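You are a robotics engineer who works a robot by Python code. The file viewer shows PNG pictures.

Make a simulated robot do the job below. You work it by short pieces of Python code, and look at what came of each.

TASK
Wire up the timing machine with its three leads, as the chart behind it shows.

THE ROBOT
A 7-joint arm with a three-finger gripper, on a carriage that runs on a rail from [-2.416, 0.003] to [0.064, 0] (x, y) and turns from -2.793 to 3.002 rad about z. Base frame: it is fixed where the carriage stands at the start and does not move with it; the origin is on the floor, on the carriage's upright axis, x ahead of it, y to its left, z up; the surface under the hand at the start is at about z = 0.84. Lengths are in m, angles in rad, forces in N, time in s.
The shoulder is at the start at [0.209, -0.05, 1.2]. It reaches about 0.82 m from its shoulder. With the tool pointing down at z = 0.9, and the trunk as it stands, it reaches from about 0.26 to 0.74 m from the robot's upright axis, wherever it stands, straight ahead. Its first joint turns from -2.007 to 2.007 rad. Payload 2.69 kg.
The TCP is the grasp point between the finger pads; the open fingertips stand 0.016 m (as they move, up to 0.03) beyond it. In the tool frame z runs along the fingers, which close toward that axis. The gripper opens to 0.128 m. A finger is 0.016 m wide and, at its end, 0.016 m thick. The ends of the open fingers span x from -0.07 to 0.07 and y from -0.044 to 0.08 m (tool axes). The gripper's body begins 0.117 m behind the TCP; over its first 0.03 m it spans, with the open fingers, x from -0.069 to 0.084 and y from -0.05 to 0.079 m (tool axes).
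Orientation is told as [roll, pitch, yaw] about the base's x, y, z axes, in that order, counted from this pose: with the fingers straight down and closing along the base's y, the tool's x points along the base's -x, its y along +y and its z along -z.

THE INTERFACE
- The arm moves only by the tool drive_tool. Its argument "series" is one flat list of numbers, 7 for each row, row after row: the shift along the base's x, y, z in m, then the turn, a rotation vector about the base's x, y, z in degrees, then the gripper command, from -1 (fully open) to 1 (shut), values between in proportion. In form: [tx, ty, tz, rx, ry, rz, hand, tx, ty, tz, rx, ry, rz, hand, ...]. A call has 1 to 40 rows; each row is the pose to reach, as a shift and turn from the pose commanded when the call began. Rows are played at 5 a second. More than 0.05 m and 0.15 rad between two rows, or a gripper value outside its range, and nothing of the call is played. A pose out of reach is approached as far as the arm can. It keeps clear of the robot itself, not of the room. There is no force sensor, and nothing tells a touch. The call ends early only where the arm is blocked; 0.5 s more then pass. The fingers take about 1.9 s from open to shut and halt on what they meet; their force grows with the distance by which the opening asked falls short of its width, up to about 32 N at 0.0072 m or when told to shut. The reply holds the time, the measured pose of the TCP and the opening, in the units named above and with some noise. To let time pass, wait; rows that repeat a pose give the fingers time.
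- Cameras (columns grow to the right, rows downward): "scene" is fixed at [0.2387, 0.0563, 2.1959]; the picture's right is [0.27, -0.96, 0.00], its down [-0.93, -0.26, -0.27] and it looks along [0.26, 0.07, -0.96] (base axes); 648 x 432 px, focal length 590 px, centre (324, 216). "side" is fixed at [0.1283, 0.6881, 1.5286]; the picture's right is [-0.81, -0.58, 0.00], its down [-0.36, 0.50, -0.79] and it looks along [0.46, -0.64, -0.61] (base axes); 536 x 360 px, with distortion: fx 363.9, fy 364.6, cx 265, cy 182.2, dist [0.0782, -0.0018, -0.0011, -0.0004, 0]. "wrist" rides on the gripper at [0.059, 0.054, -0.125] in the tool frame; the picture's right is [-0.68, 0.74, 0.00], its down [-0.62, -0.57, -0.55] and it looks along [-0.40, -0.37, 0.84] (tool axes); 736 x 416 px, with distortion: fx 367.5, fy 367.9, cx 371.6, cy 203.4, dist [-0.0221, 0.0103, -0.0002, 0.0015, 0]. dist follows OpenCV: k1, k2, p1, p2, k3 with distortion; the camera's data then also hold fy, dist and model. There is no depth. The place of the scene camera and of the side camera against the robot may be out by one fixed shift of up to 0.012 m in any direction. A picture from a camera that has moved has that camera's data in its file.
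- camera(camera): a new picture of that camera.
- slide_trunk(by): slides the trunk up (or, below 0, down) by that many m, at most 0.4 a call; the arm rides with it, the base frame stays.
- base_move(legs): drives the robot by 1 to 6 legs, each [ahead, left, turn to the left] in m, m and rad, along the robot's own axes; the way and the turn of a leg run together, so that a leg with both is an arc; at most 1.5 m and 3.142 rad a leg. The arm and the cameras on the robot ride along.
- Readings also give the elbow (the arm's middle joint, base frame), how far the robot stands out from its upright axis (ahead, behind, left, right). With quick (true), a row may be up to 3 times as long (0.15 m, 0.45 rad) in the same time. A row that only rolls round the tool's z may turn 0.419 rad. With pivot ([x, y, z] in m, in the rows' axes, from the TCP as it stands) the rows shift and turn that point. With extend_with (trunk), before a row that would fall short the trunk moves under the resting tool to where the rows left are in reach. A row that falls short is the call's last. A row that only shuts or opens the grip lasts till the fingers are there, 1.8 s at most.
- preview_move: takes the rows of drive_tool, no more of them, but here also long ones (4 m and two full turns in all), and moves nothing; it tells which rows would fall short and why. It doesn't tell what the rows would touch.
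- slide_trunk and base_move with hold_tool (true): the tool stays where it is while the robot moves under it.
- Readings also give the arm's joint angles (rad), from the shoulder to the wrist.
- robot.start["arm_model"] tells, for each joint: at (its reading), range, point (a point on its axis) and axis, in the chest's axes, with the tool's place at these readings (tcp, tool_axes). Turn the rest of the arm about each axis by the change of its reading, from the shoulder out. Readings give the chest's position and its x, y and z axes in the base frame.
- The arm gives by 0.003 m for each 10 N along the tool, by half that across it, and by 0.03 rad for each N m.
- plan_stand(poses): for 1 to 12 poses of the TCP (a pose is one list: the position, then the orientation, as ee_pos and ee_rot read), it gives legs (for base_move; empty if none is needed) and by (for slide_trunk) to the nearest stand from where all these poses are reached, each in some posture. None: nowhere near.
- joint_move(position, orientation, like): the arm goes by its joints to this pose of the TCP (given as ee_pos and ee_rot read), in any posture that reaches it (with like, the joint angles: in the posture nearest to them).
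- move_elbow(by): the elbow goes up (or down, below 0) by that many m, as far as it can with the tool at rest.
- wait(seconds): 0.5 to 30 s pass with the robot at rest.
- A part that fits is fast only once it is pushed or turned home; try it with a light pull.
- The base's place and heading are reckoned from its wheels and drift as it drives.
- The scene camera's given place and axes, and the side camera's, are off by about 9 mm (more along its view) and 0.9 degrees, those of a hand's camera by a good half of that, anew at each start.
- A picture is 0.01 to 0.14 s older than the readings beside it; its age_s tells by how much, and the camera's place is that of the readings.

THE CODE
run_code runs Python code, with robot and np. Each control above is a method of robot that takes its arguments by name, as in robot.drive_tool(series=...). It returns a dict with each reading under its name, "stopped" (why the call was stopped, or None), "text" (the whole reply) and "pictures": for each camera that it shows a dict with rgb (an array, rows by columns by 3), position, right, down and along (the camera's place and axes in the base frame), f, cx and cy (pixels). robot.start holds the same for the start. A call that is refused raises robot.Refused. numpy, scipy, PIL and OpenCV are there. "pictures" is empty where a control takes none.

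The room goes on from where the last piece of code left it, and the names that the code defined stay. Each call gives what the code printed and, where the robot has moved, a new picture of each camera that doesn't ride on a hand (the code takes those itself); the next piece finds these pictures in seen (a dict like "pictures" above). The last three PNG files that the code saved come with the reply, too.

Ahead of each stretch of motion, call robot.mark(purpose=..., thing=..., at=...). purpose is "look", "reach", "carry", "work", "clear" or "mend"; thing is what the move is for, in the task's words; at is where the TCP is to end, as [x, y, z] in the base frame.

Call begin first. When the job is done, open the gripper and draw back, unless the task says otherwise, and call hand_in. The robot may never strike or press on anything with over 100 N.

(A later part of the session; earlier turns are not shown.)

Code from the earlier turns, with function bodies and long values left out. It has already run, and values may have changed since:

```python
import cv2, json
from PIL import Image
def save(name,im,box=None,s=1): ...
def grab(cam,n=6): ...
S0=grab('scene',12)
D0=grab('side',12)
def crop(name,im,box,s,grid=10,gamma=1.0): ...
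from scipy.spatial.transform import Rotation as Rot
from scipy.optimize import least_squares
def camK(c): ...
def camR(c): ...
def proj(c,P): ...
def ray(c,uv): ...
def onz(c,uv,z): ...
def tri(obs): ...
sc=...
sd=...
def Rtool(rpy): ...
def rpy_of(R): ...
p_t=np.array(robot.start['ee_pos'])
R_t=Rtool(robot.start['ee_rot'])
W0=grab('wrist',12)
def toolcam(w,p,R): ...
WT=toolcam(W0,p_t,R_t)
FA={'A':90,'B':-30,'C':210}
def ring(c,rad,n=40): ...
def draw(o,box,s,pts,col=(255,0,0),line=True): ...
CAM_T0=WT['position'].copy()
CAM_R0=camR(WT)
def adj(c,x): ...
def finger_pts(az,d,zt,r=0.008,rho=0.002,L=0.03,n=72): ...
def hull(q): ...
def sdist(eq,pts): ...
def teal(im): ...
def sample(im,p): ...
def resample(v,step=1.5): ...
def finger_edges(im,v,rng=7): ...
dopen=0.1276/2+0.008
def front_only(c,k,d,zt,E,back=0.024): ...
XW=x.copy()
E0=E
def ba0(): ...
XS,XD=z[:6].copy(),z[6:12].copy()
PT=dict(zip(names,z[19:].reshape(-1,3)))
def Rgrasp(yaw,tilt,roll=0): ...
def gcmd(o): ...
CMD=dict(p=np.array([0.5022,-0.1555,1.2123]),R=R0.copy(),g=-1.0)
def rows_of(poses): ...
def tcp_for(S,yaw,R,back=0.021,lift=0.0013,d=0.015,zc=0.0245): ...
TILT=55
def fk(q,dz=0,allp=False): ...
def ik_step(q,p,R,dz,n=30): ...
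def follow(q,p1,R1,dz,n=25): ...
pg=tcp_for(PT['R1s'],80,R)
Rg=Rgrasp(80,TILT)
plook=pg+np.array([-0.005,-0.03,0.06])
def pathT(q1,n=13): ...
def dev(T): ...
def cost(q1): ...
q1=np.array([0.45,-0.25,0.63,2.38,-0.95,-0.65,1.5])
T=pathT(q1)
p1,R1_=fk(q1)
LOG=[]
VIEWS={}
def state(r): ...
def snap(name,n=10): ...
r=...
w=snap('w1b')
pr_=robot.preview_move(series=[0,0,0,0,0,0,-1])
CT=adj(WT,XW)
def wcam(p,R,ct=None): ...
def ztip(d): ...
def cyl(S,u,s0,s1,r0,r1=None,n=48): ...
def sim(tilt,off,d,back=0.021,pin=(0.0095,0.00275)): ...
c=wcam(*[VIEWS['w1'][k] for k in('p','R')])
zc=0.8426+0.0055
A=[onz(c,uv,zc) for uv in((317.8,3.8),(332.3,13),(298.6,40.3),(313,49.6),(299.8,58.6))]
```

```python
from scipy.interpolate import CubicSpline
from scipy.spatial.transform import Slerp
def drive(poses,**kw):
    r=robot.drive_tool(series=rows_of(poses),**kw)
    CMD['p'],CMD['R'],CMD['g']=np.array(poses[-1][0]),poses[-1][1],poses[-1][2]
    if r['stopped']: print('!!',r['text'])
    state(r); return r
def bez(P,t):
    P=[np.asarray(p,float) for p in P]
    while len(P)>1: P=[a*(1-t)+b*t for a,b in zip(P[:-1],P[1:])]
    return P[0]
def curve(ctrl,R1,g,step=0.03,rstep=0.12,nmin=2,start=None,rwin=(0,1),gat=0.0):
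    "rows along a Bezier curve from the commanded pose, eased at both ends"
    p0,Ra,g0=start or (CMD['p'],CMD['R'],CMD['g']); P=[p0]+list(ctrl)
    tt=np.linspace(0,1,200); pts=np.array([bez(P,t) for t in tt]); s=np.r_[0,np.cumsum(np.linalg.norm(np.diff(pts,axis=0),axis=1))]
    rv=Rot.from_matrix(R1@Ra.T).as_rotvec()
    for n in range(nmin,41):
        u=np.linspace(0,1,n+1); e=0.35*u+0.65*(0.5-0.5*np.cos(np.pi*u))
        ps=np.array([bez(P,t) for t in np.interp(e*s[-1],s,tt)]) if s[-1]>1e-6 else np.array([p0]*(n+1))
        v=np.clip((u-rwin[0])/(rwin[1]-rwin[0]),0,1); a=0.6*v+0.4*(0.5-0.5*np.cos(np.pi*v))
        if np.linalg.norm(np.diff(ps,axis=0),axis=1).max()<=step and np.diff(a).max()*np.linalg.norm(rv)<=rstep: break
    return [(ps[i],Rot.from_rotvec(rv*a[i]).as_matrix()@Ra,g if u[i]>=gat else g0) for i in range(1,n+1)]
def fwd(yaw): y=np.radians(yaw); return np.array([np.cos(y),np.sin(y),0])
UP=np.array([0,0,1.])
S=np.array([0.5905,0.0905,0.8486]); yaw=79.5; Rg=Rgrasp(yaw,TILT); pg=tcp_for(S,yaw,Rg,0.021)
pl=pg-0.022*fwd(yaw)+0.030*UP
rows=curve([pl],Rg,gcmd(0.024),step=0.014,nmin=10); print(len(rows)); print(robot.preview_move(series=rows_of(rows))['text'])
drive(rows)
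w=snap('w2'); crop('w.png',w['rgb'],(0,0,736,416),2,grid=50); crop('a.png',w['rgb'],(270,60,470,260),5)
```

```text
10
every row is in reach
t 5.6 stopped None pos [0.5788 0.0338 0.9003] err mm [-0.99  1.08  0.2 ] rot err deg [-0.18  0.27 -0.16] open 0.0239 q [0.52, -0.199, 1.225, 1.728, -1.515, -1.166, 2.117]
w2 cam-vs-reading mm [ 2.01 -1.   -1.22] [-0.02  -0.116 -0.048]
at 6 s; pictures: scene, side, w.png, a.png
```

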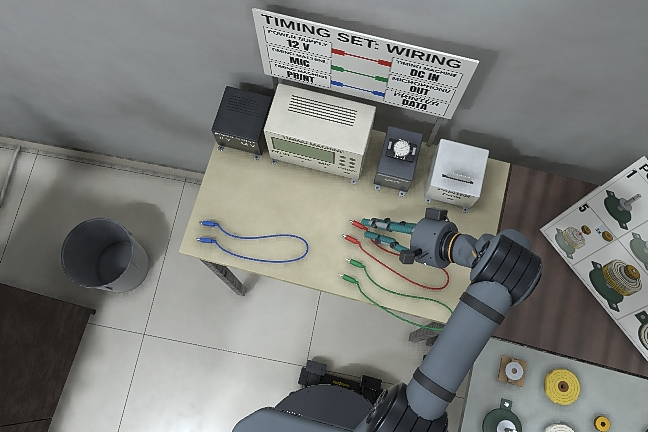

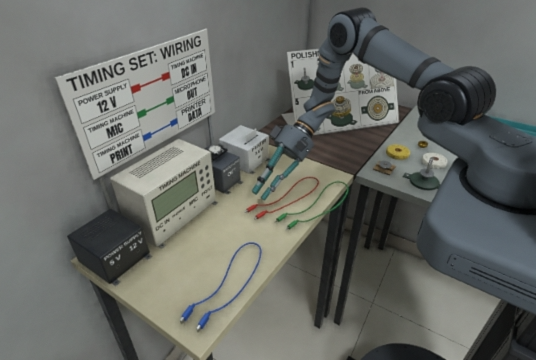

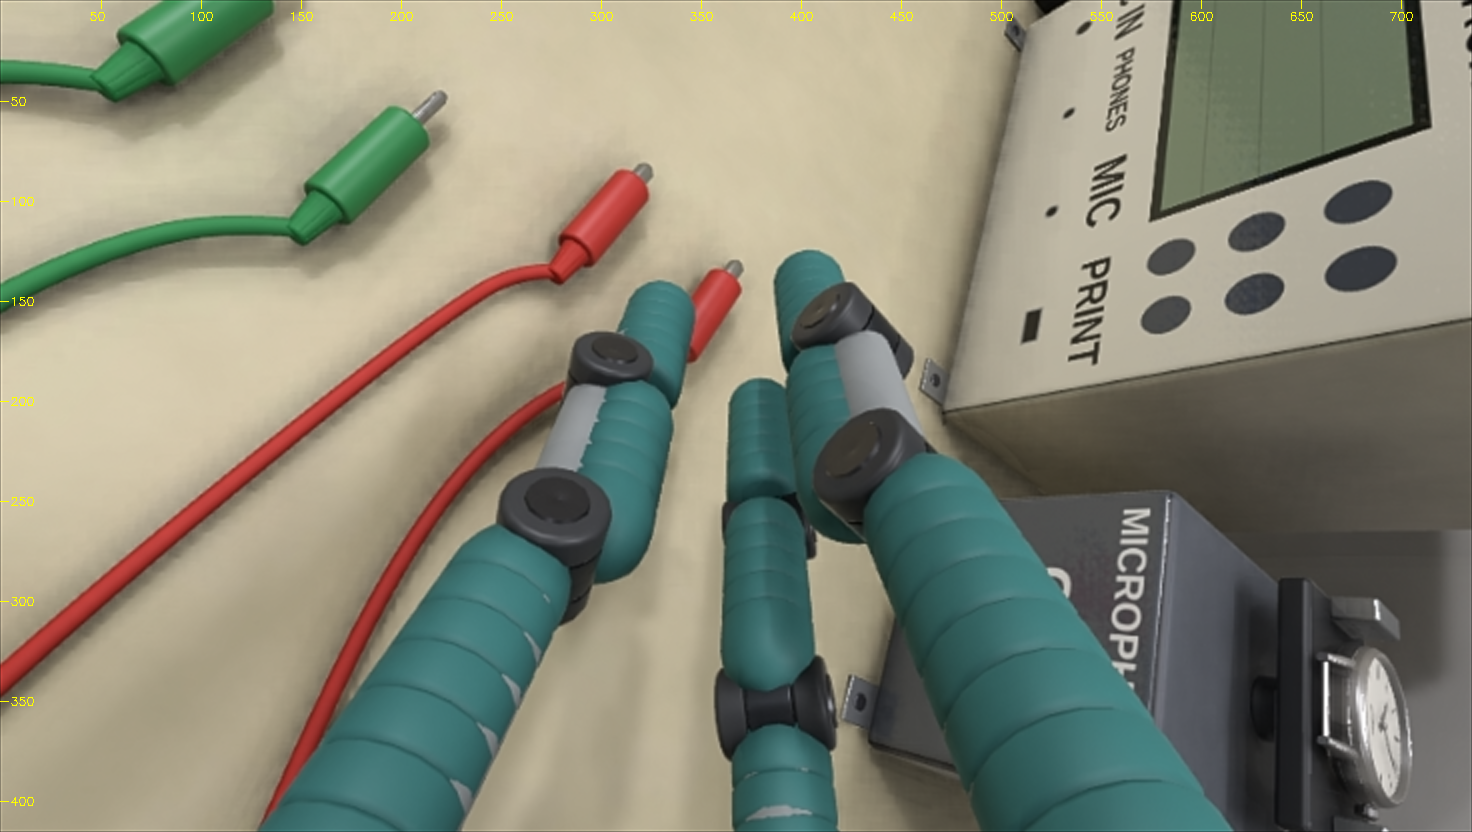

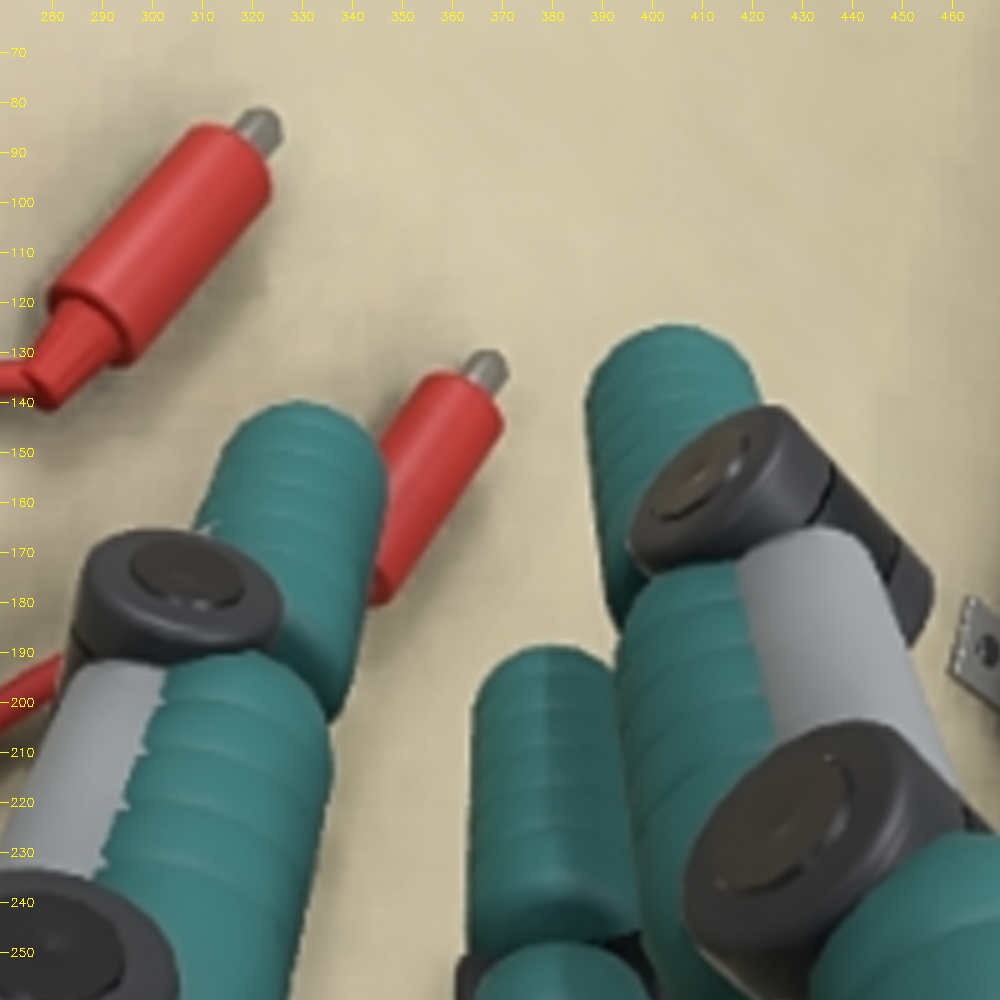

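```python
def gray(v):
    if 'g' not in v: v['g']=(np.asarray(v['rgb'],np.float32)@np.array([.3,.59,.11],np.float32))
    return v['g']
def blob(v,uv,rad):
    g=gray(v); u,vv=uv
    for _ in range(4):
        x0,y0=int(round(u))-rad,int(round(vv))-rad
        yy,xx=np.mgrid[y0:y0+2*rad+1,x0:x0+2*rad+1]; a=g[np.clip(yy,0,g.shape[0]-1),np.clip(xx,0,g.shape[1]-1)]
        m=np.hypot(xx-u,yy-vv)<=rad; lo=np.percentile(a[np.hypot(xx-u,yy-vv)<=max(1.5,rad/3)],30); hi=np.median(a[m&(np.hypot(xx-u,yy-vv)>rad-1.5)])
        wt=np.clip((hi-a)/(hi-lo),0,1); wt=np.clip((wt-0.25)/0.5,0,1)*m
        u,vv=(wt*xx).sum()/wt.sum(),(wt*yy).sum()/wt.sum()
    return (float(u),float(vv))
OBS={'w0':{},'w1':{},'w2':{}}
man={'w0':dict(prL=(512.3,106.3,4),prR=(457.9,147.1,4),miL=(600,40.2,3),tmR=(647.6,4.7,4),DATA=(492.8,139.8,7),b4=(710.8,9.5,12)),
 'w1':dict(tmR=(431,39,5),miL=(408.5,107,5),miR=(386,174,5),prL=(363.5,241,5),prR=(334,330,5),OUT=(427.7,149.8,4),PRINT=(474,16,13),DATA=(374,304.5,12),b4=(523.5,22.5,15),b5=(556.5,19,16),b6=(595,15.5,17)),
 'w2':dict(tmR=(467.3,190,5),miL=(430,351,6),tmL=(507.5,16.5,3),PRINT=(516,163,13),MIC=(525.3,105.5,6),PH=(534,56.5,6),DC=(541,13,7),b1=(585.5,128.5,16),b2=(628,115.5,18),b3=(678.5,100.5,20),b4=(583,157,16),b5=(627,146.5,18),b6=(679.5,134,21))}
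outs=[]
for vn,d in man.items():
    for k,(a,b,rad) in d.items():
        uv=blob(VIEWS[vn],(a,b),rad); OBS[vn][k]=uv
        box=(int(a)-15,int(b)-15,int(a)+15,int(b)+15); o=crop(None,VIEWS[vn]['rgb'],box,5,grid=0,gamma=0.7); draw(o,box,5,[uv],(255,0,0),False); cv2.putText(o,vn+k,(2,12),0,0.45,(255,255,0)); outs.append(o)
def sheet(outs,n,name):
    outs=list(outs)+[np.zeros_like(outs[0])]*(-len(outs)%n); Image.fromarray(np.vstack([np.hstack(outs[i:i+n]) for i in range(0,len(outs),n)])).save(name)
sheet(outs,8,'a.png')
# fingers at this opening
d2=0.0239/2+0.008; w=VIEWS['w2']; zt=0.0285
for it in range(3):
    E2={k:front_only(CT,k,d2,zt,finger_edges(w['rgb'],hull(proj(CT,finger_pts(FA[k],d2,zt,0.00785,0.005,L=0.045)))[0],5),0.02) for k in FA}
    s=least_squares(lambda z:np.concatenate([sdist(hull(proj(CT,finger_pts(FA[k],z[0],z[1],0.00785,0.005,L=0.045)))[1],E2[k]) for k in FA]),[d2,zt],x_scale=[.001]*2,loss='soft_l1',f_scale=.4); zt=s.x[1]
    print(s.x,np.std(s.fun),{k:len(E2[k]) for k in FA})
box=(300,110,440,250); o=crop(None,w['rgb'],box,6)
for k in FA:
    v=hull(proj(CT,finger_pts(FA[k],s.x[0],zt,0.00785,0.005,L=0.045)))[0]; draw(o,box,6,np.vstack([v,v[:1]])); draw(o,box,6,E2[k][::2],(255,255,0),False)
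Image.fromarray(o).save('f1.png')
```

```text
[0.0199 0.0292] 0.2937375232575044 {'A': 48, 'B': 55, 'C': 36}
[0.0199 0.0292] 0.2994089771161017 {'A': 48, 'B': 56, 'C': 36}
[0.0199 0.0292] 0.29877911389122425 {'A': 48, 'B': 56, 'C': 36}
at 6 s; pictures: a.png, f1.png
```

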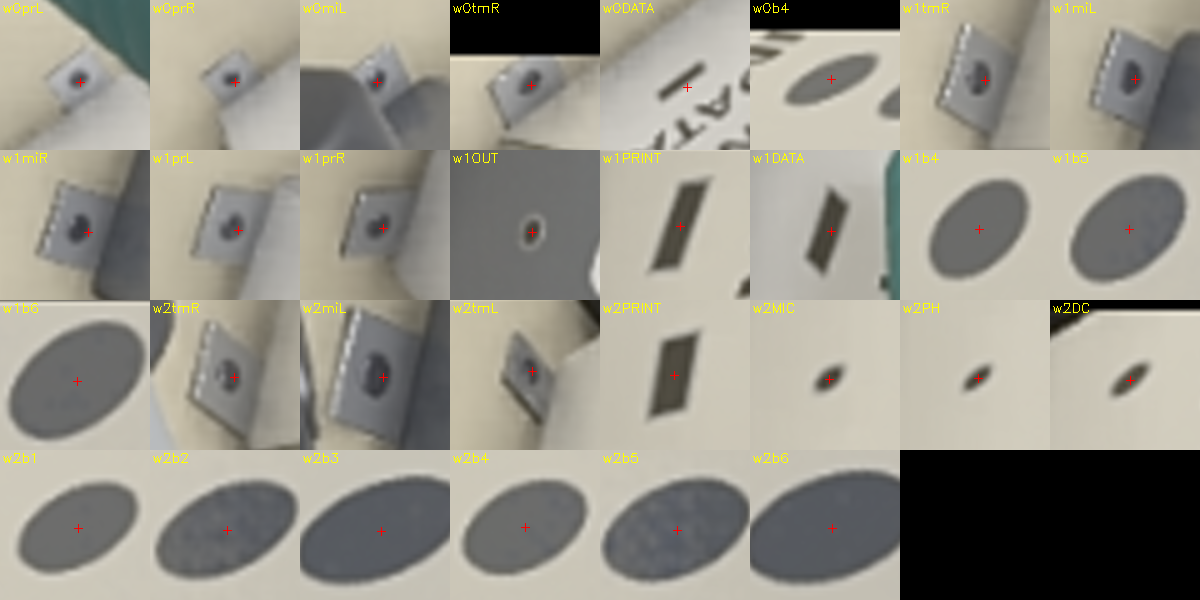

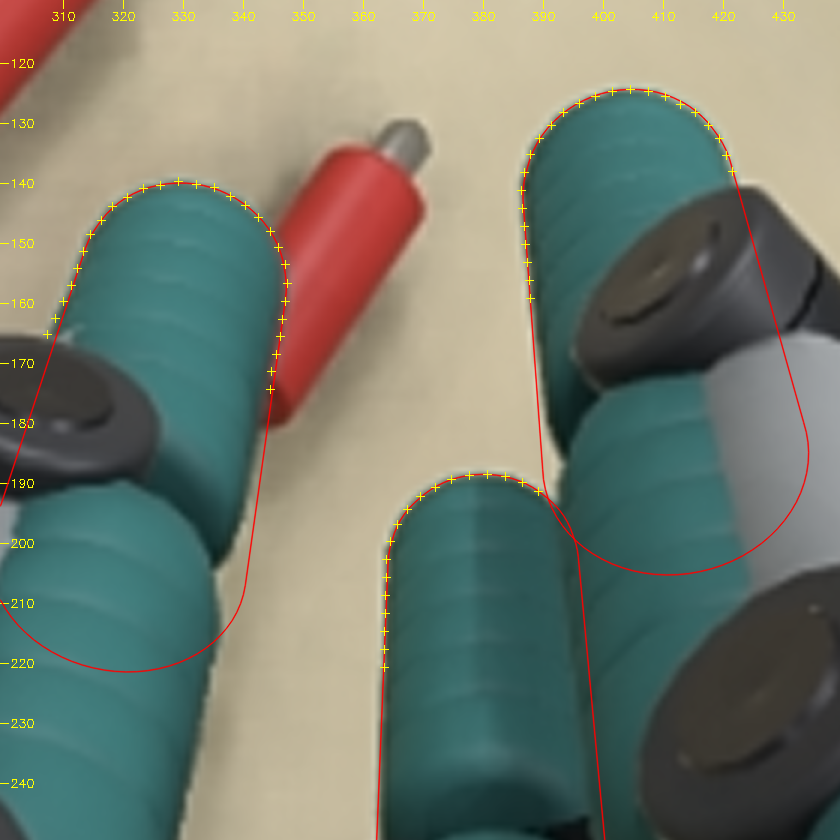

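```python
from scipy.sparse import lil_matrix
for vn,d in man.items():
    for k,(a,b,rad) in d.items():
        if k[:2] in('pr','mi','tm') or (vn,k)==('w0','DATA'): OBS[vn][k]=(a,b)
OBS['w0']['b4']=blob(VIEWS['w0'],(710.8,9.5),12)
OBS['w2']['miL']=(429.8,350.6); OBS['w1']['prR']=(334,330.3)
# landmarks: kind 'face' lie on the panels' plane, 'foot' on one level, others free
LM={k:PT[k].copy() for k in('psL','psR','tmL','tmR','miL','miR','prL','prR','DC','PH','MIC','PRINT','DATA')}
KIND={k:('foot' if k[2:] in('L','R') else 'face') for k in LM}
def onx(c,uv,x): v=ray(c,uv); return c['position']+v*(x-c['position'][0])/v[0]
for vn in OBS:
    v=VIEWS[vn]; v['pe'],v['Re']=v['p'].copy(),v['R'].copy()
def vc(vn): v=VIEWS[vn]; return wcam(v['pe'],v['Re'])
for vn in('w2','w1'):
    for k,uv in OBS[vn].items():
        if k not in LM: LM[k]=onx(vc(vn),uv,0.697); KIND[k]='face'
G=dict(face=np.array([0.697,0.0]),foot=0.8456,rho=0.005,rf=0.00785,told=np.array([0.059,0.0545,-0.125]),toldr=np.zeros(3),zt2=0.0292,XW=XW.copy(),XS=XS.copy(),XD=XD.copy())
def facex(y,f=None): f=G['face'] if f is None else f; return f[0]+f[1]*(y-0.15)
FPC={}
def fpts(k,d,zt,r,rho): return finger_pts(FA[k],d,zt,r,rho,L=0.045,n=49)
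SIG=dict(cam=0.0007,camr=0.002,read=0.0007,readr=0.002)
def BA(vns=None,verbose=True):
    global CT
    vns=vns or list(OBS); cnt={}
    for vn in vns:
        for k in OBS[vn]: cnt[k]=cnt.get(k,0)+1
    ks=[k for k in LM if cnt.get(k,0)+(k in sc)+(k in sd)>=2]; ki={k:i for i,k in enumerate(ks)}
    isf=np.array([KIND[k]=='face' for k in ks]); isfoot=np.array([KIND[k]=='foot' for k in ks])
    g0=np.r_[G['XW'],G['XS'],G['XD'],G['face'],G['foot'],G['rho'],G['rf'],G['told'],G['toldr'],G['zt2']]; ng=len(g0); nv=len(vns)
    z0=np.r_[g0,np.zeros(6*nv),np.concatenate([LM[k] for k in ks])]
    idx={vn:[ki[k] for k in OBS[vn] if k in ki] for vn in vns}; uv={vn:np.array([OBS[vn][k] for k in OBS[vn] if k in ki]).reshape(-1,2) for vn in vns}
    sg={vn:np.array([0.5 if KIND[k]=='foot' else 0.25 for k in OBS[vn] if k in ki])[:,None] for vn in vns}
    fx=[(c,[ki[k] for k in d if k in ki],np.array([d[k] for k in d if k in ki])) for c,d in((S0,sc),(D0,sd))]
    cache={}
    def fing(z):
        key=tuple(z[[0,1,2,3,4,5,21,22,29]])
        if key not in cache:
            c=adj(WT,z[:6]); cache[key]=np.concatenate([sdist(hull(proj(c,fpts(k,d,zt,z[22],z[21])))[1],E[k])/0.8 for E,d,zt in((E0,dopen,0.016),(E2,d2,z[29])) for k in FA])
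        return cache[key]
    def res(z,dep=None):
        ct=adj(WT,z[:6]); P=z[ng+6*nv:].reshape(-1,3); r=[]
        def add(a,cols=(),pts=None,m=1):
            a=np.ravel(a); r.append(a)
            if dep is not None:
                for i in range(len(a)): dep.append(list(cols)+([ng+6*nv+3*pts[i//m]+j for j in range(3)] if pts is not None else []))
        for i,vn in enumerate(vns):
            v=VIEWS[vn]; o=ng+6*i; dz=z[o:o+6]; p=v['pe']+dz[3:]; R=Rot.from_rotvec(dz[:3]).as_matrix()@v['Re']; cv=list(range(o,o+6))
            if len(idx[vn]): add((proj(wcam(p,R,ct),P[idx[vn]])-uv[vn])/sg[vn],list(range(6))+cv,idx[vn],2)
            add(np.r_[(p+R@z[23:26]-v['position'])/SIG['cam'],Rot.from_matrix(R@Rot.from_rotvec(z[26:29]).as_matrix()@CAM_R0@camR(v).T).as_rotvec()/SIG['camr']],cv+list(range(23,29)))
            add(np.r_[(p-v['read']['ee_pos'])/SIG['read'],Rot.from_matrix(R@Rtool(v['read']['ee_rot']).T).as_rotvec()/SIG['readr']],cv)
        for j,(c,ii,u) in enumerate(fx): add((proj(adj(c,z[6+6*j:12+6*j]),P[ii])-u)/0.4,range(6+6*j,12+6*j),ii,2)
        add((P[isf,0]-facex(P[isf,1],z[18:20]))/0.0002,[18,19],np.where(isf)[0]); add((P[isfoot,2]-z[20])/0.0002,[20],np.where(isfoot)[0])
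        add(fing(z),[0,1,2,3,4,5,21,22,29])
        s6=np.array([.01]*3+[.008]*3); add(np.r_[z[:6]/s6,z[6:12]/s6,z[12:18]/s6],range(18)); add(np.r_[(z[23:26]-[0.059,0.054,-0.125])/0.0003,z[26:29]/0.003,(z[21]-0.004)/0.002],[21,23,24,25,26,27,28])
        return np.concatenate(r)
    dep=[]; res(z0,dep); J=lil_matrix((len(dep),len(z0)),dtype=int)
    for i,c in enumerate(dep): J[i,c]=1
    from scipy.optimize._numdiff import approx_derivative, group_columns
    J=J.tocsr(); grp=group_columns(J); z=z0.copy()
    for it in range(8):
        r=res(z); A=approx_derivative(res,z,method='2-point',abs_step=2e-6,f0=r,sparsity=(J,grp)).toarray(); wt=1/np.sqrt(1+(r/1.5)**2)
        H=A.T@(A*wt[:,None]); st=np.linalg.solve(H+np.eye(len(z))*1e2,-A.T@(wt*r)); z=z+st
        if np.abs(st).max()<2e-5: break
    r=res(z); C=np.linalg.inv(H+np.eye(len(z))*1e2)
    G.update(XW=z[:6],XS=z[6:12],XD=z[12:18],face=z[18:20],foot=z[20],rho=z[21],rf=z[22],told=z[23:26],toldr=z[26:29],zt2=z[29]); CT=adj(WT,z[:6])
    for k,P in zip(ks,z[ng+6*nv:].reshape(-1,3)): LM[k]=P
    for i,vn in enumerate(vns):
        v=VIEWS[vn]; dz=z[ng+6*i:ng+6*i+6]; v['pe']=v['pe']+dz[3:]; v['Re']=Rot.from_rotvec(dz[:3]).as_matrix()@v['Re']
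        e=proj(vc(vn),[LM[ks[j]] for j in idx[vn]])-uv[vn] if len(idx[vn]) else np.zeros((1,2))
        if verbose: print(vn,len(idx[vn]),'rms %.2f'%np.sqrt((e**2).mean()),'pe',v['pe'],'-cam',np.round((v['pe']+v['Re']@G['told']-v['position'])*1e3,1),np.round(np.degrees(Rot.from_matrix(v['Re']@Rot.from_rotvec(z[26:29]).as_matrix()@CAM_R0@camR(v).T).as_rotvec()),2),'-read',np.round((v['pe']-v['read']['ee_pos'])*1e3,1),np.round(np.degrees(Rot.from_matrix(v['Re']@Rtool(v['read']['ee_rot']).T).as_rotvec()),2))
    print('cost %.0f/%d'%((2*1.5**2*(np.sqrt(1+(r/1.5)**2)-1)).sum(),len(r)),'cam in tool',CT['position'],np.degrees(z[:3]),'face',G['face'],'foot %.4f rho %.4f r %.4f zt %.4f'%(G['foot'],G['rho'],G['rf'],G['zt2']),'sd face,foot',np.sqrt(np.diag(C))[[18,20]])
BA()
def rect(vn,yc,zc,hy,hz,res_=0.0003,c=None,img=None):
    ys=yc-np.arange(-hy,hy+1)*res_; zs=zc-np.arange(-hz,hz+1)*res_; Y,Z=np.meshgrid(ys,zs)
    q=proj(c or vc(vn),np.stack([facex(Y.ravel()),Y.ravel(),Z.ravel()],1)).astype(np.float32).reshape(Y.shape+(2,))
    ok=(q[...,0]>1)&(q[...,0]<734)&(q[...,1]>1)&(q[...,1]<414)
    return cv2.remap(gray(VIEWS[vn]) if img is None else img,q[...,0],q[...,1],cv2.INTER_CUBIC),ok
Image.fromarray(np.clip(np.vstack([rect(vn,0.14,0.925,800,220,0.0004)[0] for vn in('w0','w1','w2')]),0,255).astype(np.uint8)).save('r.png')
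```

```text
w0 6 rms 0.28 pe [ 0.5023 -0.1545  1.2127] -cam [ 0.1 -0.9 -0.2] [-0.02 -0.07  0.02] -read [0.2 1.1 0.3] [-0.07 -0.03  0.02]
w1 11 rms 0.20 pe [ 0.578  -0.0073  0.9789] -cam [ 0.3 -1.1 -0. ] [-0.01  0.01 -0.03] -read [-0.5 -0.5 -0.5] [ 0.01 -0.01 -0.24]
w2 10 rms 20.20 pe [0.5796 0.0344 0.9008] -cam [-1.1  0.6 -0.1] [0.04 0.06 0.09] -read [0.8 0.6 0.5] [-0.03 -0.02  0.07]
cost 749/532 cam in tool [ 0.0576  0.0548 -0.1277] [ 0.2976 -0.38   -0.3439] face [ 0.6984 -0.0001] foot 0.8415 rho 0.0040 r 0.0079 zt 0.0291 sd face,foot [0.0009 0.0011]
at 6 s; pictures: r.png
```

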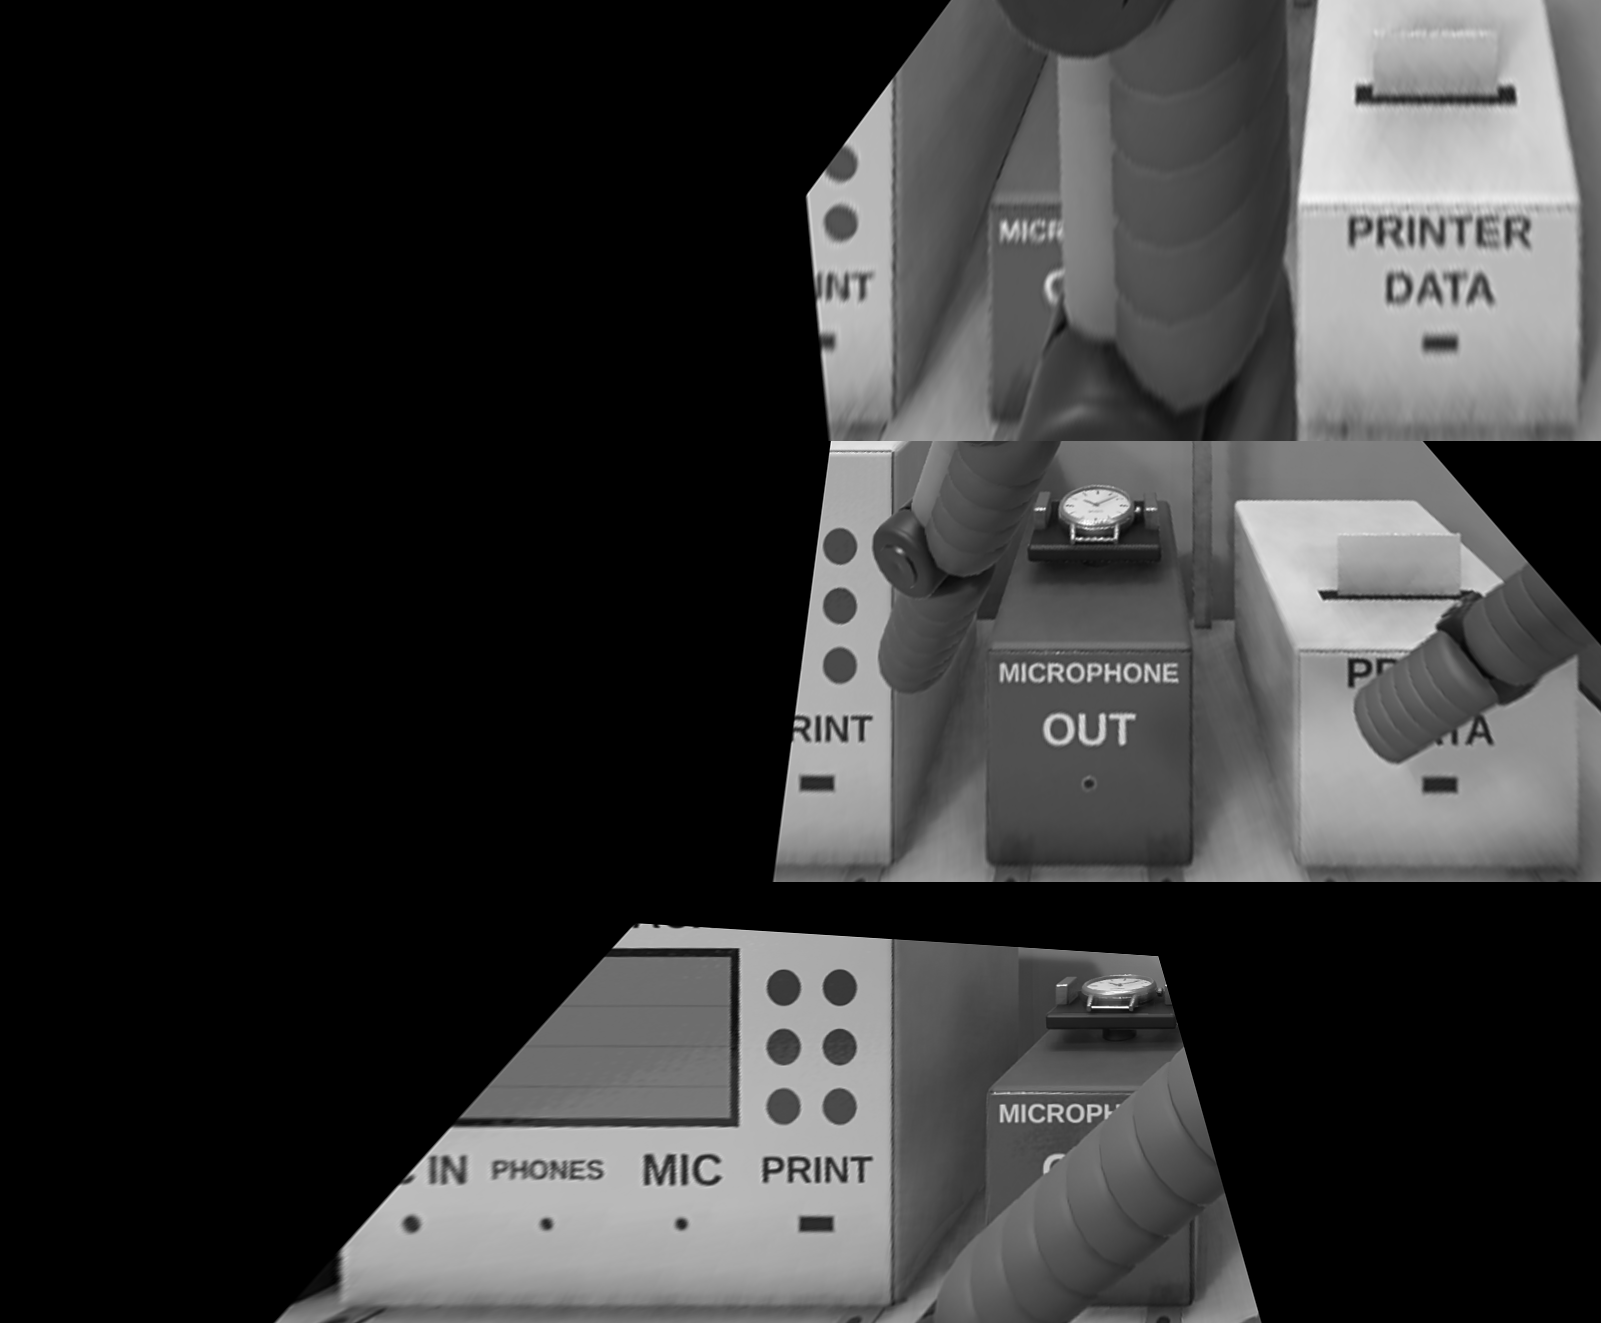

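```python
OBS['w2']['miR']=OBS['w2'].pop('miL'); BA()
FACES=[(0.347,0.457,0.93),(0.103,0.324,1.006),(-0.016,0.065,0.927),(-0.171,-0.06,0.929)]
REF={}
def occl(vn):
    "mask of fingers, plugs and leads in a wrist picture"
    v=VIEWS[vn]
    if 'occ' not in v:
        im=v['rgb']; t=(teal(im)>14).astype(np.uint8); t=cv2.morphologyEx(t,cv2.MORPH_OPEN,np.ones((3,3)))
        r,g,b=im[...,0],im[...,1],im[...,2]
        t|=((r-g>45)|(b-r>40)).astype(np.uint8)
        lcd=(g-b>8)&(g-r<30)&(g-r>3); t[lcd]=0
        v['occ']=cv2.dilate(t,np.ones((5,5))).astype(np.float32)
    return v['occ']
def pxsize(vn,P):
    q=proj(vc(vn),[P,P+[0,1e-3,0],P+[0,0,1e-3]]); return 1e-3/np.linalg.svd((q[1:]-q[0]))[1]
HP=22
def add_marks(vn,skip=()):
    n=0
    for y0,y1,zt_ in FACES:
        yc,zc=(y0+y1)/2,(0.868+zt_)/2; hy,hz=int((y1-y0)/2/3e-4),int((zt_-0.868)/2/3e-4)
        g,ok=rect(vn,yc,zc,hy,hz); oc,_=rect(vn,yc,zc,hy,hz,img=occl(vn)); m=cv2.erode((ok&(oc<0.1)).astype(np.uint8),np.ones((2*HP+1,2*HP+1)),borderValue=0)
        if not m.any(): continue
        gg=cv2.GaussianBlur(g,(0,0),1.5); ev=cv2.cornerMinEigenVal(gg,31,3)*m
        while ev.max()>12:
            j,i=np.unravel_index(ev.argmax(),ev.shape); cv2.circle(ev,(int(i),int(j)),30,0,-1)
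            y,z=yc-(i-hy)*3e-4,zc-(j-hz)*3e-4; P=np.array([facex(y),y,z])
            if pxsize(vn,P)[1]>0.0016 or any(np.linalg.norm(LM[k]-P)<0.008 for k in REF): continue
            k=f'p{len(REF)}'; REF[k]=vn; LM[k]=P; KIND[k]='face'; OBS[vn][k]=tuple(proj(vc(vn),P)[0]); n+=1
    return n
def track(vn,sr=14,thr=0.93):
    n=0
    for k,rv in REF.items():
        if rv==vn: continue
        OBS[vn].pop(k,None)
        v=ray(vc(rv),OBS[rv][k]); P=onx(vc(rv),OBS[rv][k],facex(LM[k][1]))
        if (P-vc(vn)['position'])@vc(vn)['along']<0.03: continue
        q=proj(vc(vn),P)[0]
        if not(5<q[0]<731 and 5<q[1]<411) or pxsize(vn,P)[1]>0.0022: continue
        a,_=rect(rv,P[1],P[2],HP,HP); b,ok=rect(vn,P[1],P[2],HP+sr,HP+sr)
        a=cv2.GaussianBlur(a,(0,0),1.5)[2:-2,2:-2]; b=cv2.GaussianBlur(b,(0,0),1.5)[2:-2,2:-2]
        m=cv2.matchTemplate(b,a,cv2.TM_CCOEFF_NORMED); j,i=np.unravel_index(m.argmax(),m.shape)
        if m[j,i]<thr or min(i,j)<1 or max(i,j)>2*sr-1 or not ok[j:j+2*HP+1,i:i+2*HP+1].all(): continue
        di=0.5*(m[j,i-1]-m[j,i+1])/(m[j,i-1]-2*m[j,i]+m[j,i+1]); dj=0.5*(m[j-1,i]-m[j+1,i])/(m[j-1,i]-2*m[j,i]+m[j+1,i])
        y,z=P[1]-(i+di-sr)*3e-4,P[2]-(j+dj-sr)*3e-4; OBS[vn][k]=tuple(proj(vc(vn),[facex(y),y,z])[0]); n+=1
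    return n
print([add_marks(v) for v in('w2','w1','w0')]); print([track(v) for v in OBS]); BA()
for k in('DC','PH','MIC','PRINT','OUT','DATA'): print(k,LM[k])
Image.fromarray(np.clip(np.hstack([rect('w1',0.07,0.852,250,70,0.0002)[0]*1.3,rect('w2',0.135,0.852,250,70,0.0002)[0]]),0,255).astype(np.uint8)).resize((2004,282)).save('r.png')
```

```text
w0 6 rms 0.17 pe [ 0.5024 -0.1546  1.2127] -cam [ 0.2 -1.  -0.3] [-0.04 -0.08  0.01] -read [0.3 1.  0.3] [-0.08 -0.03  0.01]
w1 11 rms 0.17 pe [ 0.5782 -0.0071  0.979 ] -cam [ 0.4 -1.  -0. ] [-0.01  0.01  0.  ] -read [-0.3 -0.3 -0.4] [ 0.02 -0.01 -0.2 ]
w2 10 rms 0.08 pe [0.5792 0.0343 0.9008] -cam [-1.5  0.5 -0.1] [0.05 0.05 0.06] -read [0.4 0.5 0.5] [-0.01 -0.03  0.05]
cost 105/532 cam in tool [ 0.0577  0.0545 -0.1276] [ 0.3136 -0.2766 -0.3109] face [ 0.699  -0.0002] foot 0.8416 rho 0.0039 r 0.0079 zt 0.0291 sd face,foot [0.0009 0.0011]
[73, 21, 0]
[4, 23, 0]
w0 10 rms 0.15 pe [ 0.5023 -0.1546  1.2126] -cam [ 0.1 -1.  -0.3] [-0.05 -0.07  0.03] -read [0.2 1.  0.2] [-0.09 -0.03  0.03]
w1 34 rms 0.10 pe [ 0.5781 -0.0073  0.979 ] -cam [ 0.3 -1.2  0.1] [0.02 0.02 0.01] -read [-0.4 -0.5 -0.4] [ 0.05 -0.01 -0.19]
w2 33 rms 0.06 pe [0.5795 0.0345 0.9008] -cam [-1.3  0.7 -0.2] [0.03 0.05 0.05] -read [0.7 0.7 0.5] [-0.02 -0.03  0.04]
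cost 109/655 cam in tool [ 0.0578  0.0545 -0.1276] [ 0.3132 -0.2626 -0.307 ] face [0.6991 0.0003] foot 0.8417 rho 0.0038 r 0.0079 zt 0.0291 sd face,foot [0.0008 0.0011]
DC [0.6991 0.2964 0.8764]
PH [0.6992 0.2426 0.8762]
MIC [0.6991 0.1882 0.8763]
PRINT [0.6991 0.1341 0.8761]
OUT [0.6991 0.025  0.8758]
DATA [ 0.699  -0.1152  0.8761]
at 6 s; pictures: none, as the robot has not moved
```

```python
def colsig(c,col):
    r,g,b=c[...,0],c[...,1],c[...,2]; s=r+g+b+30
    return {'R':(r-g)/s,'G':(g-np.maximum(r,b))/s,'B':(b-np.maximum(r,g))/s}[col]
def axis(yaw,pitch): return np.array([np.cos(yaw)*np.cos(pitch),np.sin(yaw)*np.cos(pitch),np.sin(pitch)])
def body_pts(S,u,r,L,e=0.0006): return np.vstack([cyl(S,u,-L+e,-e,r),cyl(S,u,-L,0,r-e)])
def body_edges(im,v,col,rng=4,allow_teal=False):
    p,n=resample(v,1.0); out=[]; ts=np.arange(-rng-2.5,rng+2.51,0.1); ch={'R':1,'G':0,'B':0}[col]
    for a,b in zip(p,n):
        if not(rng+3<a[0]<733-rng and rng+3<a[1]<413-rng): continue
        c=sample(im,a+ts[:,None]*b); T=colsig(c,col); k=int(rng*10)
        if T.max()<0.09 or T[-10:].mean()>0.05: continue
        mid=0.5*(np.percentile(T,85)+T[-10:].mean()); i=len(T)-np.argmax(T[::-1]>mid)
        if i<25 or i>len(ts)-26 or T[i-25:i-15].mean()<0.09: continue
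        if teal(c[i+15:i+25]).mean()>10 and not allow_teal: continue
        g=c[:,ch]; lo,hi=g[i-22:i-15].mean(),g[i+15:i+22].mean()
        if hi-lo<18: continue
        j=i-15+np.argmax(g[i-15:i+22]>0.5*(lo+hi)); out.append(a+ts[j]*b)
    return np.array(out).reshape(-1,2)
def fit_plug(vns,col,x0,free,prior=None,its=3,rng0=6,cams=None,name=None,pts=None):
    "x = S(3), yaw, pitch, r, L"
    x=np.array(x0,float); free=list(free); cams=cams or {vn:vc(vn) for vn in vns}
    def model(x): return (pts or (lambda x:body_pts(x[:3],axis(x[3],x[4]),x[5],x[6])))(x)
    for it in range(its):
        E={}
        for vn in vns:
            e=body_edges(VIEWS[vn]['rgb'],hull(proj(cams[vn],model(x)))[0],col,rng0 if it==0 else 3)
            if len(e) and it>0: e=e[sdist(hull(proj(cams[vn],cyl(x[:3],axis(x[3],x[4]),-x[6]-0.011,-x[6],0.0028,0.0045)))[1],e)>1.0]
            E[vn]=e
        def res(z):
            y=x.copy(); y[free]=z
            return np.concatenate([sdist(hull(proj(cams[vn],model(y)))[1],E[vn])/0.5 for vn in vns if len(E[vn])]+([prior(y)] if prior else []))
        s=least_squares(res,x[free],x_scale=np.array([.001]*3+[.03]*2+[.001]*(len(x)-5))[free],loss='soft_l1'); x[free]=s.x
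    sdv=np.sqrt(np.diag(np.linalg.pinv(s.jac.T@s.jac)))
    print(name or col,'S',x[:3],'yaw %.1f pitch %.1f'%tuple(np.degrees(x[3:5])),'dims',np.round(x[5:]*1e3,2),'rms px %.2f'%(np.std(s.fun)*0.5),[len(E[v]) for v in vns],'sd',np.round(sdv*1e3,2))
    outs=[]
    for vn in vns:
        q=proj(cams[vn],x[:3]-0.012*axis(x[3],x[4]))[0]; box=(int(q[0])-50,int(q[1])-50,int(q[0])+50,int(q[1])+50); o=crop(None,VIEWS[vn]['rgb'],box,6)
        v=hull(proj(cams[vn],model(x)))[0]; draw(o,box,6,np.vstack([v,v[:1]]),(0,0,255) if col!='B' else (255,0,0)); draw(o,box,6,E[vn][::3],(255,255,0),False); outs.append(o)
    return x,outs
S=onz(vc('w2'),(362,141),0.846)
xR1,o1=fit_plug(['w1','w2'],'R',[*S,np.radians(79.5),0,0.0058,0.028],[0,1,2,3,5,6],name='R1')
S=onz(vc('w2'),(316,93),0.846)
xR2,o2=fit_plug(['w1','w2'],'R',[*S,np.radians(79.5),0,xR1[5],xR1[6]],[0,1,2,3,5,6],name='R2')
S=onz(vc('w2'),(205,64),0.846)
xG1,o3=fit_plug(['w1','w2'],'G',[*S,np.radians(81),0,0.0065,xR1[6]],[0,1,2,3,5,6],name='G1')
sheet(o1+o2[1:]+o3[1:],2,'a.png')
```

```text
R1 S [0.5928 0.0914 0.8464] yaw 77.9 pitch 0.0 dims [ 5.86 28.25] rms px 0.16 [92, 82] sd [0.2  0.25 0.42 3.57 0.03 0.28]
R2 S [0.5548 0.099  0.8469] yaw 77.9 pitch 0.0 dims [ 5.84 28.24] rms px 0.14 [9, 120] sd [0.21 0.58 0.8  3.24 0.04 0.29]
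G1 S [0.5013 0.0743 0.8467] yaw 80.2 pitch 0.0 dims [ 5.85 28.28] rms px 0.10 [9, 152] sd [0.05 0.27 0.46 2.25 0.03 0.16]
at 6 s; pictures: a.png
```

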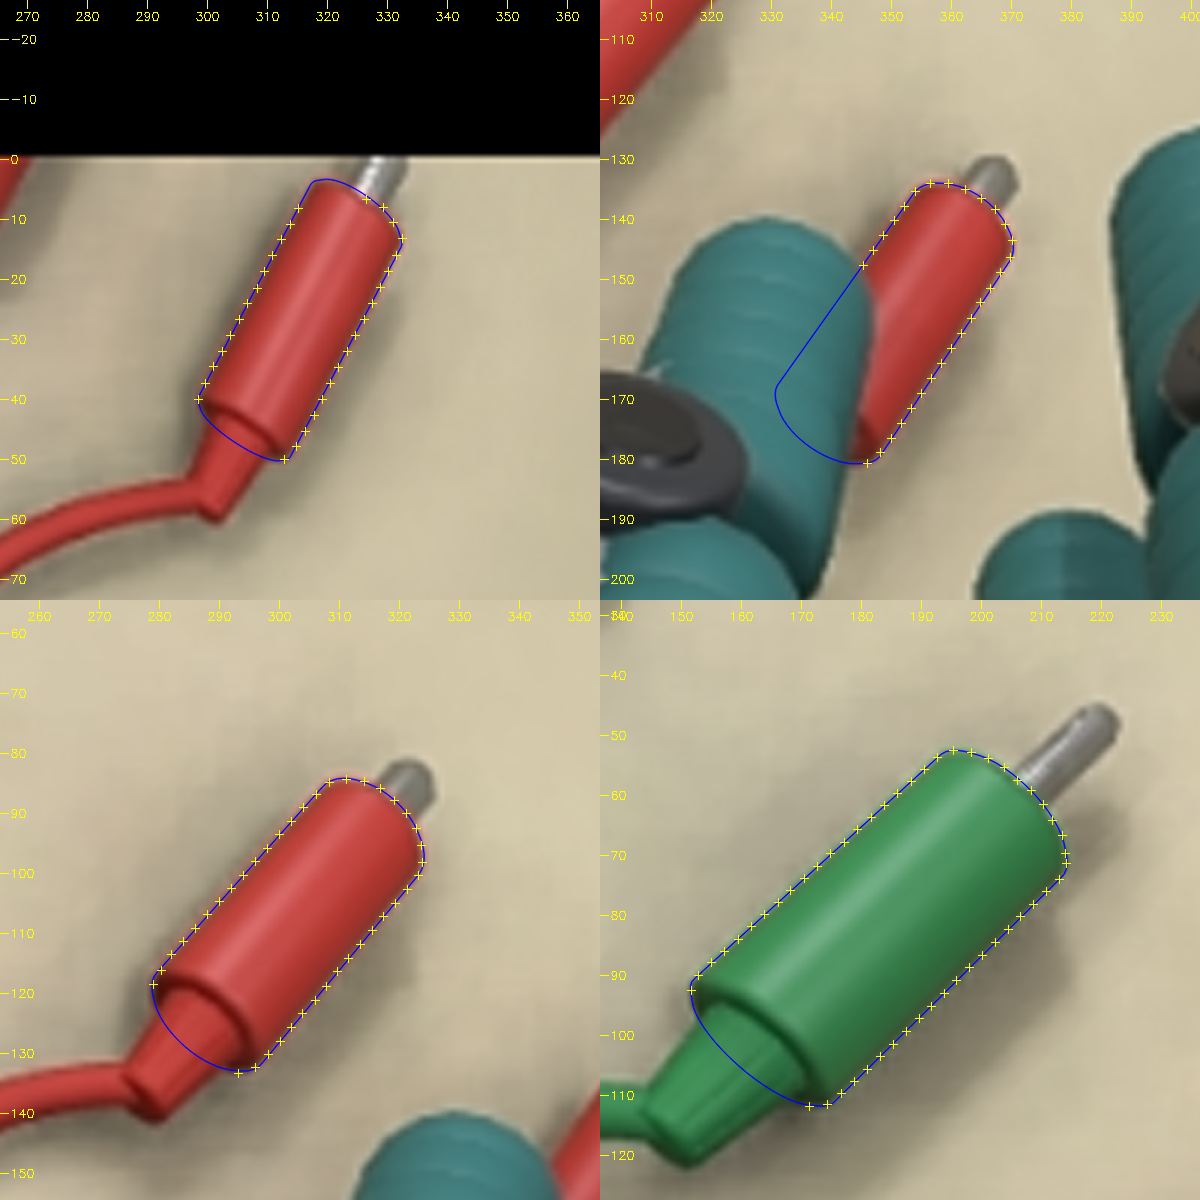

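```python
def ztip(d): return 0.030-(0.066-np.sqrt(0.066**2-(d-0.031)**2))
RHO,RF=0.0038,0.0079; ZT=0.8404
def low(d,R):
    "how far the lower fingertips reach under the TCP"
    return -min((fpts(k,d,ztip(d),RF,RHO)@R.T)[:,2].min() for k in 'BC')
def grasp_pose(S,yaw,d,gap,back=0.022,tilt=TILT):
    R=Rgrasp(yaw,tilt); p=np.asarray(S)-fwd(yaw)*back-R@np.array([0,-0.0081,ztip(0.0162)-RHO]); p[2]=S[2]-0.006+gap+low(d,R); return p,R
def corr(p,R,vn,rot=True):
    "command that brings the hand to (p,R), given the offset seen in view vn"
    v=VIEWS[vn]; return p+(v['cmd'][0]-v['pe']), ((v['cmd'][1]@v['Re'].T)@R if rot else R)
def localize(vn,verbose=True):
    v=VIEWS[vn]; ks=[k for k in OBS[vn] if k in LM]; P=np.array([LM[k] for k in ks]).reshape(-1,3); uv=np.array([OBS[vn][k] for k in ks]).reshape(-1,2)
    def res(dz):
        p=v['pe']+dz[3:]; R=Rot.from_rotvec(dz[:3]).as_matrix()@v['Re']
        return np.r_[((proj(wcam(p,R),P)-uv)/0.25).ravel() if len(ks) else [],(p+R@G['told']-v['position'])/SIG['cam'],Rot.from_matrix(R@Rot.from_rotvec(G['toldr']).as_matrix()@CAM_R0@camR(v).T).as_rotvec()/SIG['camr'],(p-v['read']['ee_pos'])/SIG['read'],Rot.from_matrix(R@Rtool(v['read']['ee_rot']).T).as_rotvec()/SIG['readr']]
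    s=least_squares(res,np.zeros(6),x_scale=[.005]*3+[.001]*3,loss='soft_l1',f_scale=1.5); v['pe']=v['pe']+s.x[3:]; v['Re']=Rot.from_rotvec(s.x[:3]).as_matrix()@v['Re']
    if verbose: print(vn,len(ks),'marks rms %.2f'%(np.sqrt((s.fun[:2*len(ks)]**2).mean())*0.25 if len(ks) else 0),'pe',v['pe'],'pe-cmd',np.round((v['pe']-v['cmd'][0])*1e3,2),np.round(np.degrees(Rot.from_matrix(v['Re']@v['cmd'][1].T).as_rotvec()),2),'sd',np.round(np.sqrt(np.diag(np.linalg.inv(s.jac.T@s.jac)))[3:]*1e3,2))
def look(vn,n=10):
    w=grab('wrist',n); w['read']=LOG[-1]; w['cmd']=(CMD['p'].copy(),CMD['R'].copy()); VIEWS[vn]=w; OBS[vn]={}
    w['pe']=np.array(LOG[-1]['ee_pos']); w['Re']=Rtool(LOG[-1]['ee_rot']); localize(vn,False); track(vn); localize(vn,False); track(vn,sr=6); localize(vn); return w
VIEWS['w2']['cmd']=(CMD['p'].copy(),CMD['R'].copy()); VIEWS['w1']['cmd']=(p1,R1_); localize('w2')
S1=xR1[:3].copy(); S1[2]=0.8464; yaw=np.degrees(xR1[3])
p,R=grasp_pose(S1,yaw,0.020,0.0018); pc,Rc=corr(p,R,'w2'); print(p,pc)
rows=curve([pc+0.012*UP-0.002*fwd(yaw),pc],Rc,CMD['g'],step=0.009); print(len(rows))
drive(rows); w=look('w3')
x,o=fit_plug(['w1','w2','w3'],'R',xR1,[0,1,2,3,5,6],name='R1'); crop('a.png',w['rgb'],(290,90,450,250),6)
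D=grab('side',6); crop('b.png',D['rgb'],(225,160,325,235),10)
```

```text
w2 86 marks rms 0.68 pe [0.5794 0.0343 0.9008] pe-cmd [-0.38  1.6   0.7 ] [-0.2   0.24 -0.07] sd [0.12 0.07 0.1 ]
[0.585  0.0547 0.872 ] [0.5854 0.0531 0.8713]
6
t 7.1 stopped None pos [0.5855 0.0527 0.8723] err mm [ 0.12 -0.45  0.96] rot err deg [0.01 0.08 0.19] open 0.0239 q [0.483, -0.202, 1.319, 1.686, -1.426, -1.15, 2.049]
w3 66 marks rms 0.10 pe [0.5852 0.0547 0.8719] pe-cmd [-0.16  1.59  0.56] [0.02 0.25 0.19] sd [0.14 0.06 0.13]
R1 S [0.5928 0.0913 0.8463] yaw 78.0 pitch 0.0 dims [ 5.82 28.16] rms px 0.19 [93, 82, 99] sd [0.17 0.21 0.33 2.93 0.03 0.2 ]
at 7 s; pictures: scene, side, a.png, b.png
```

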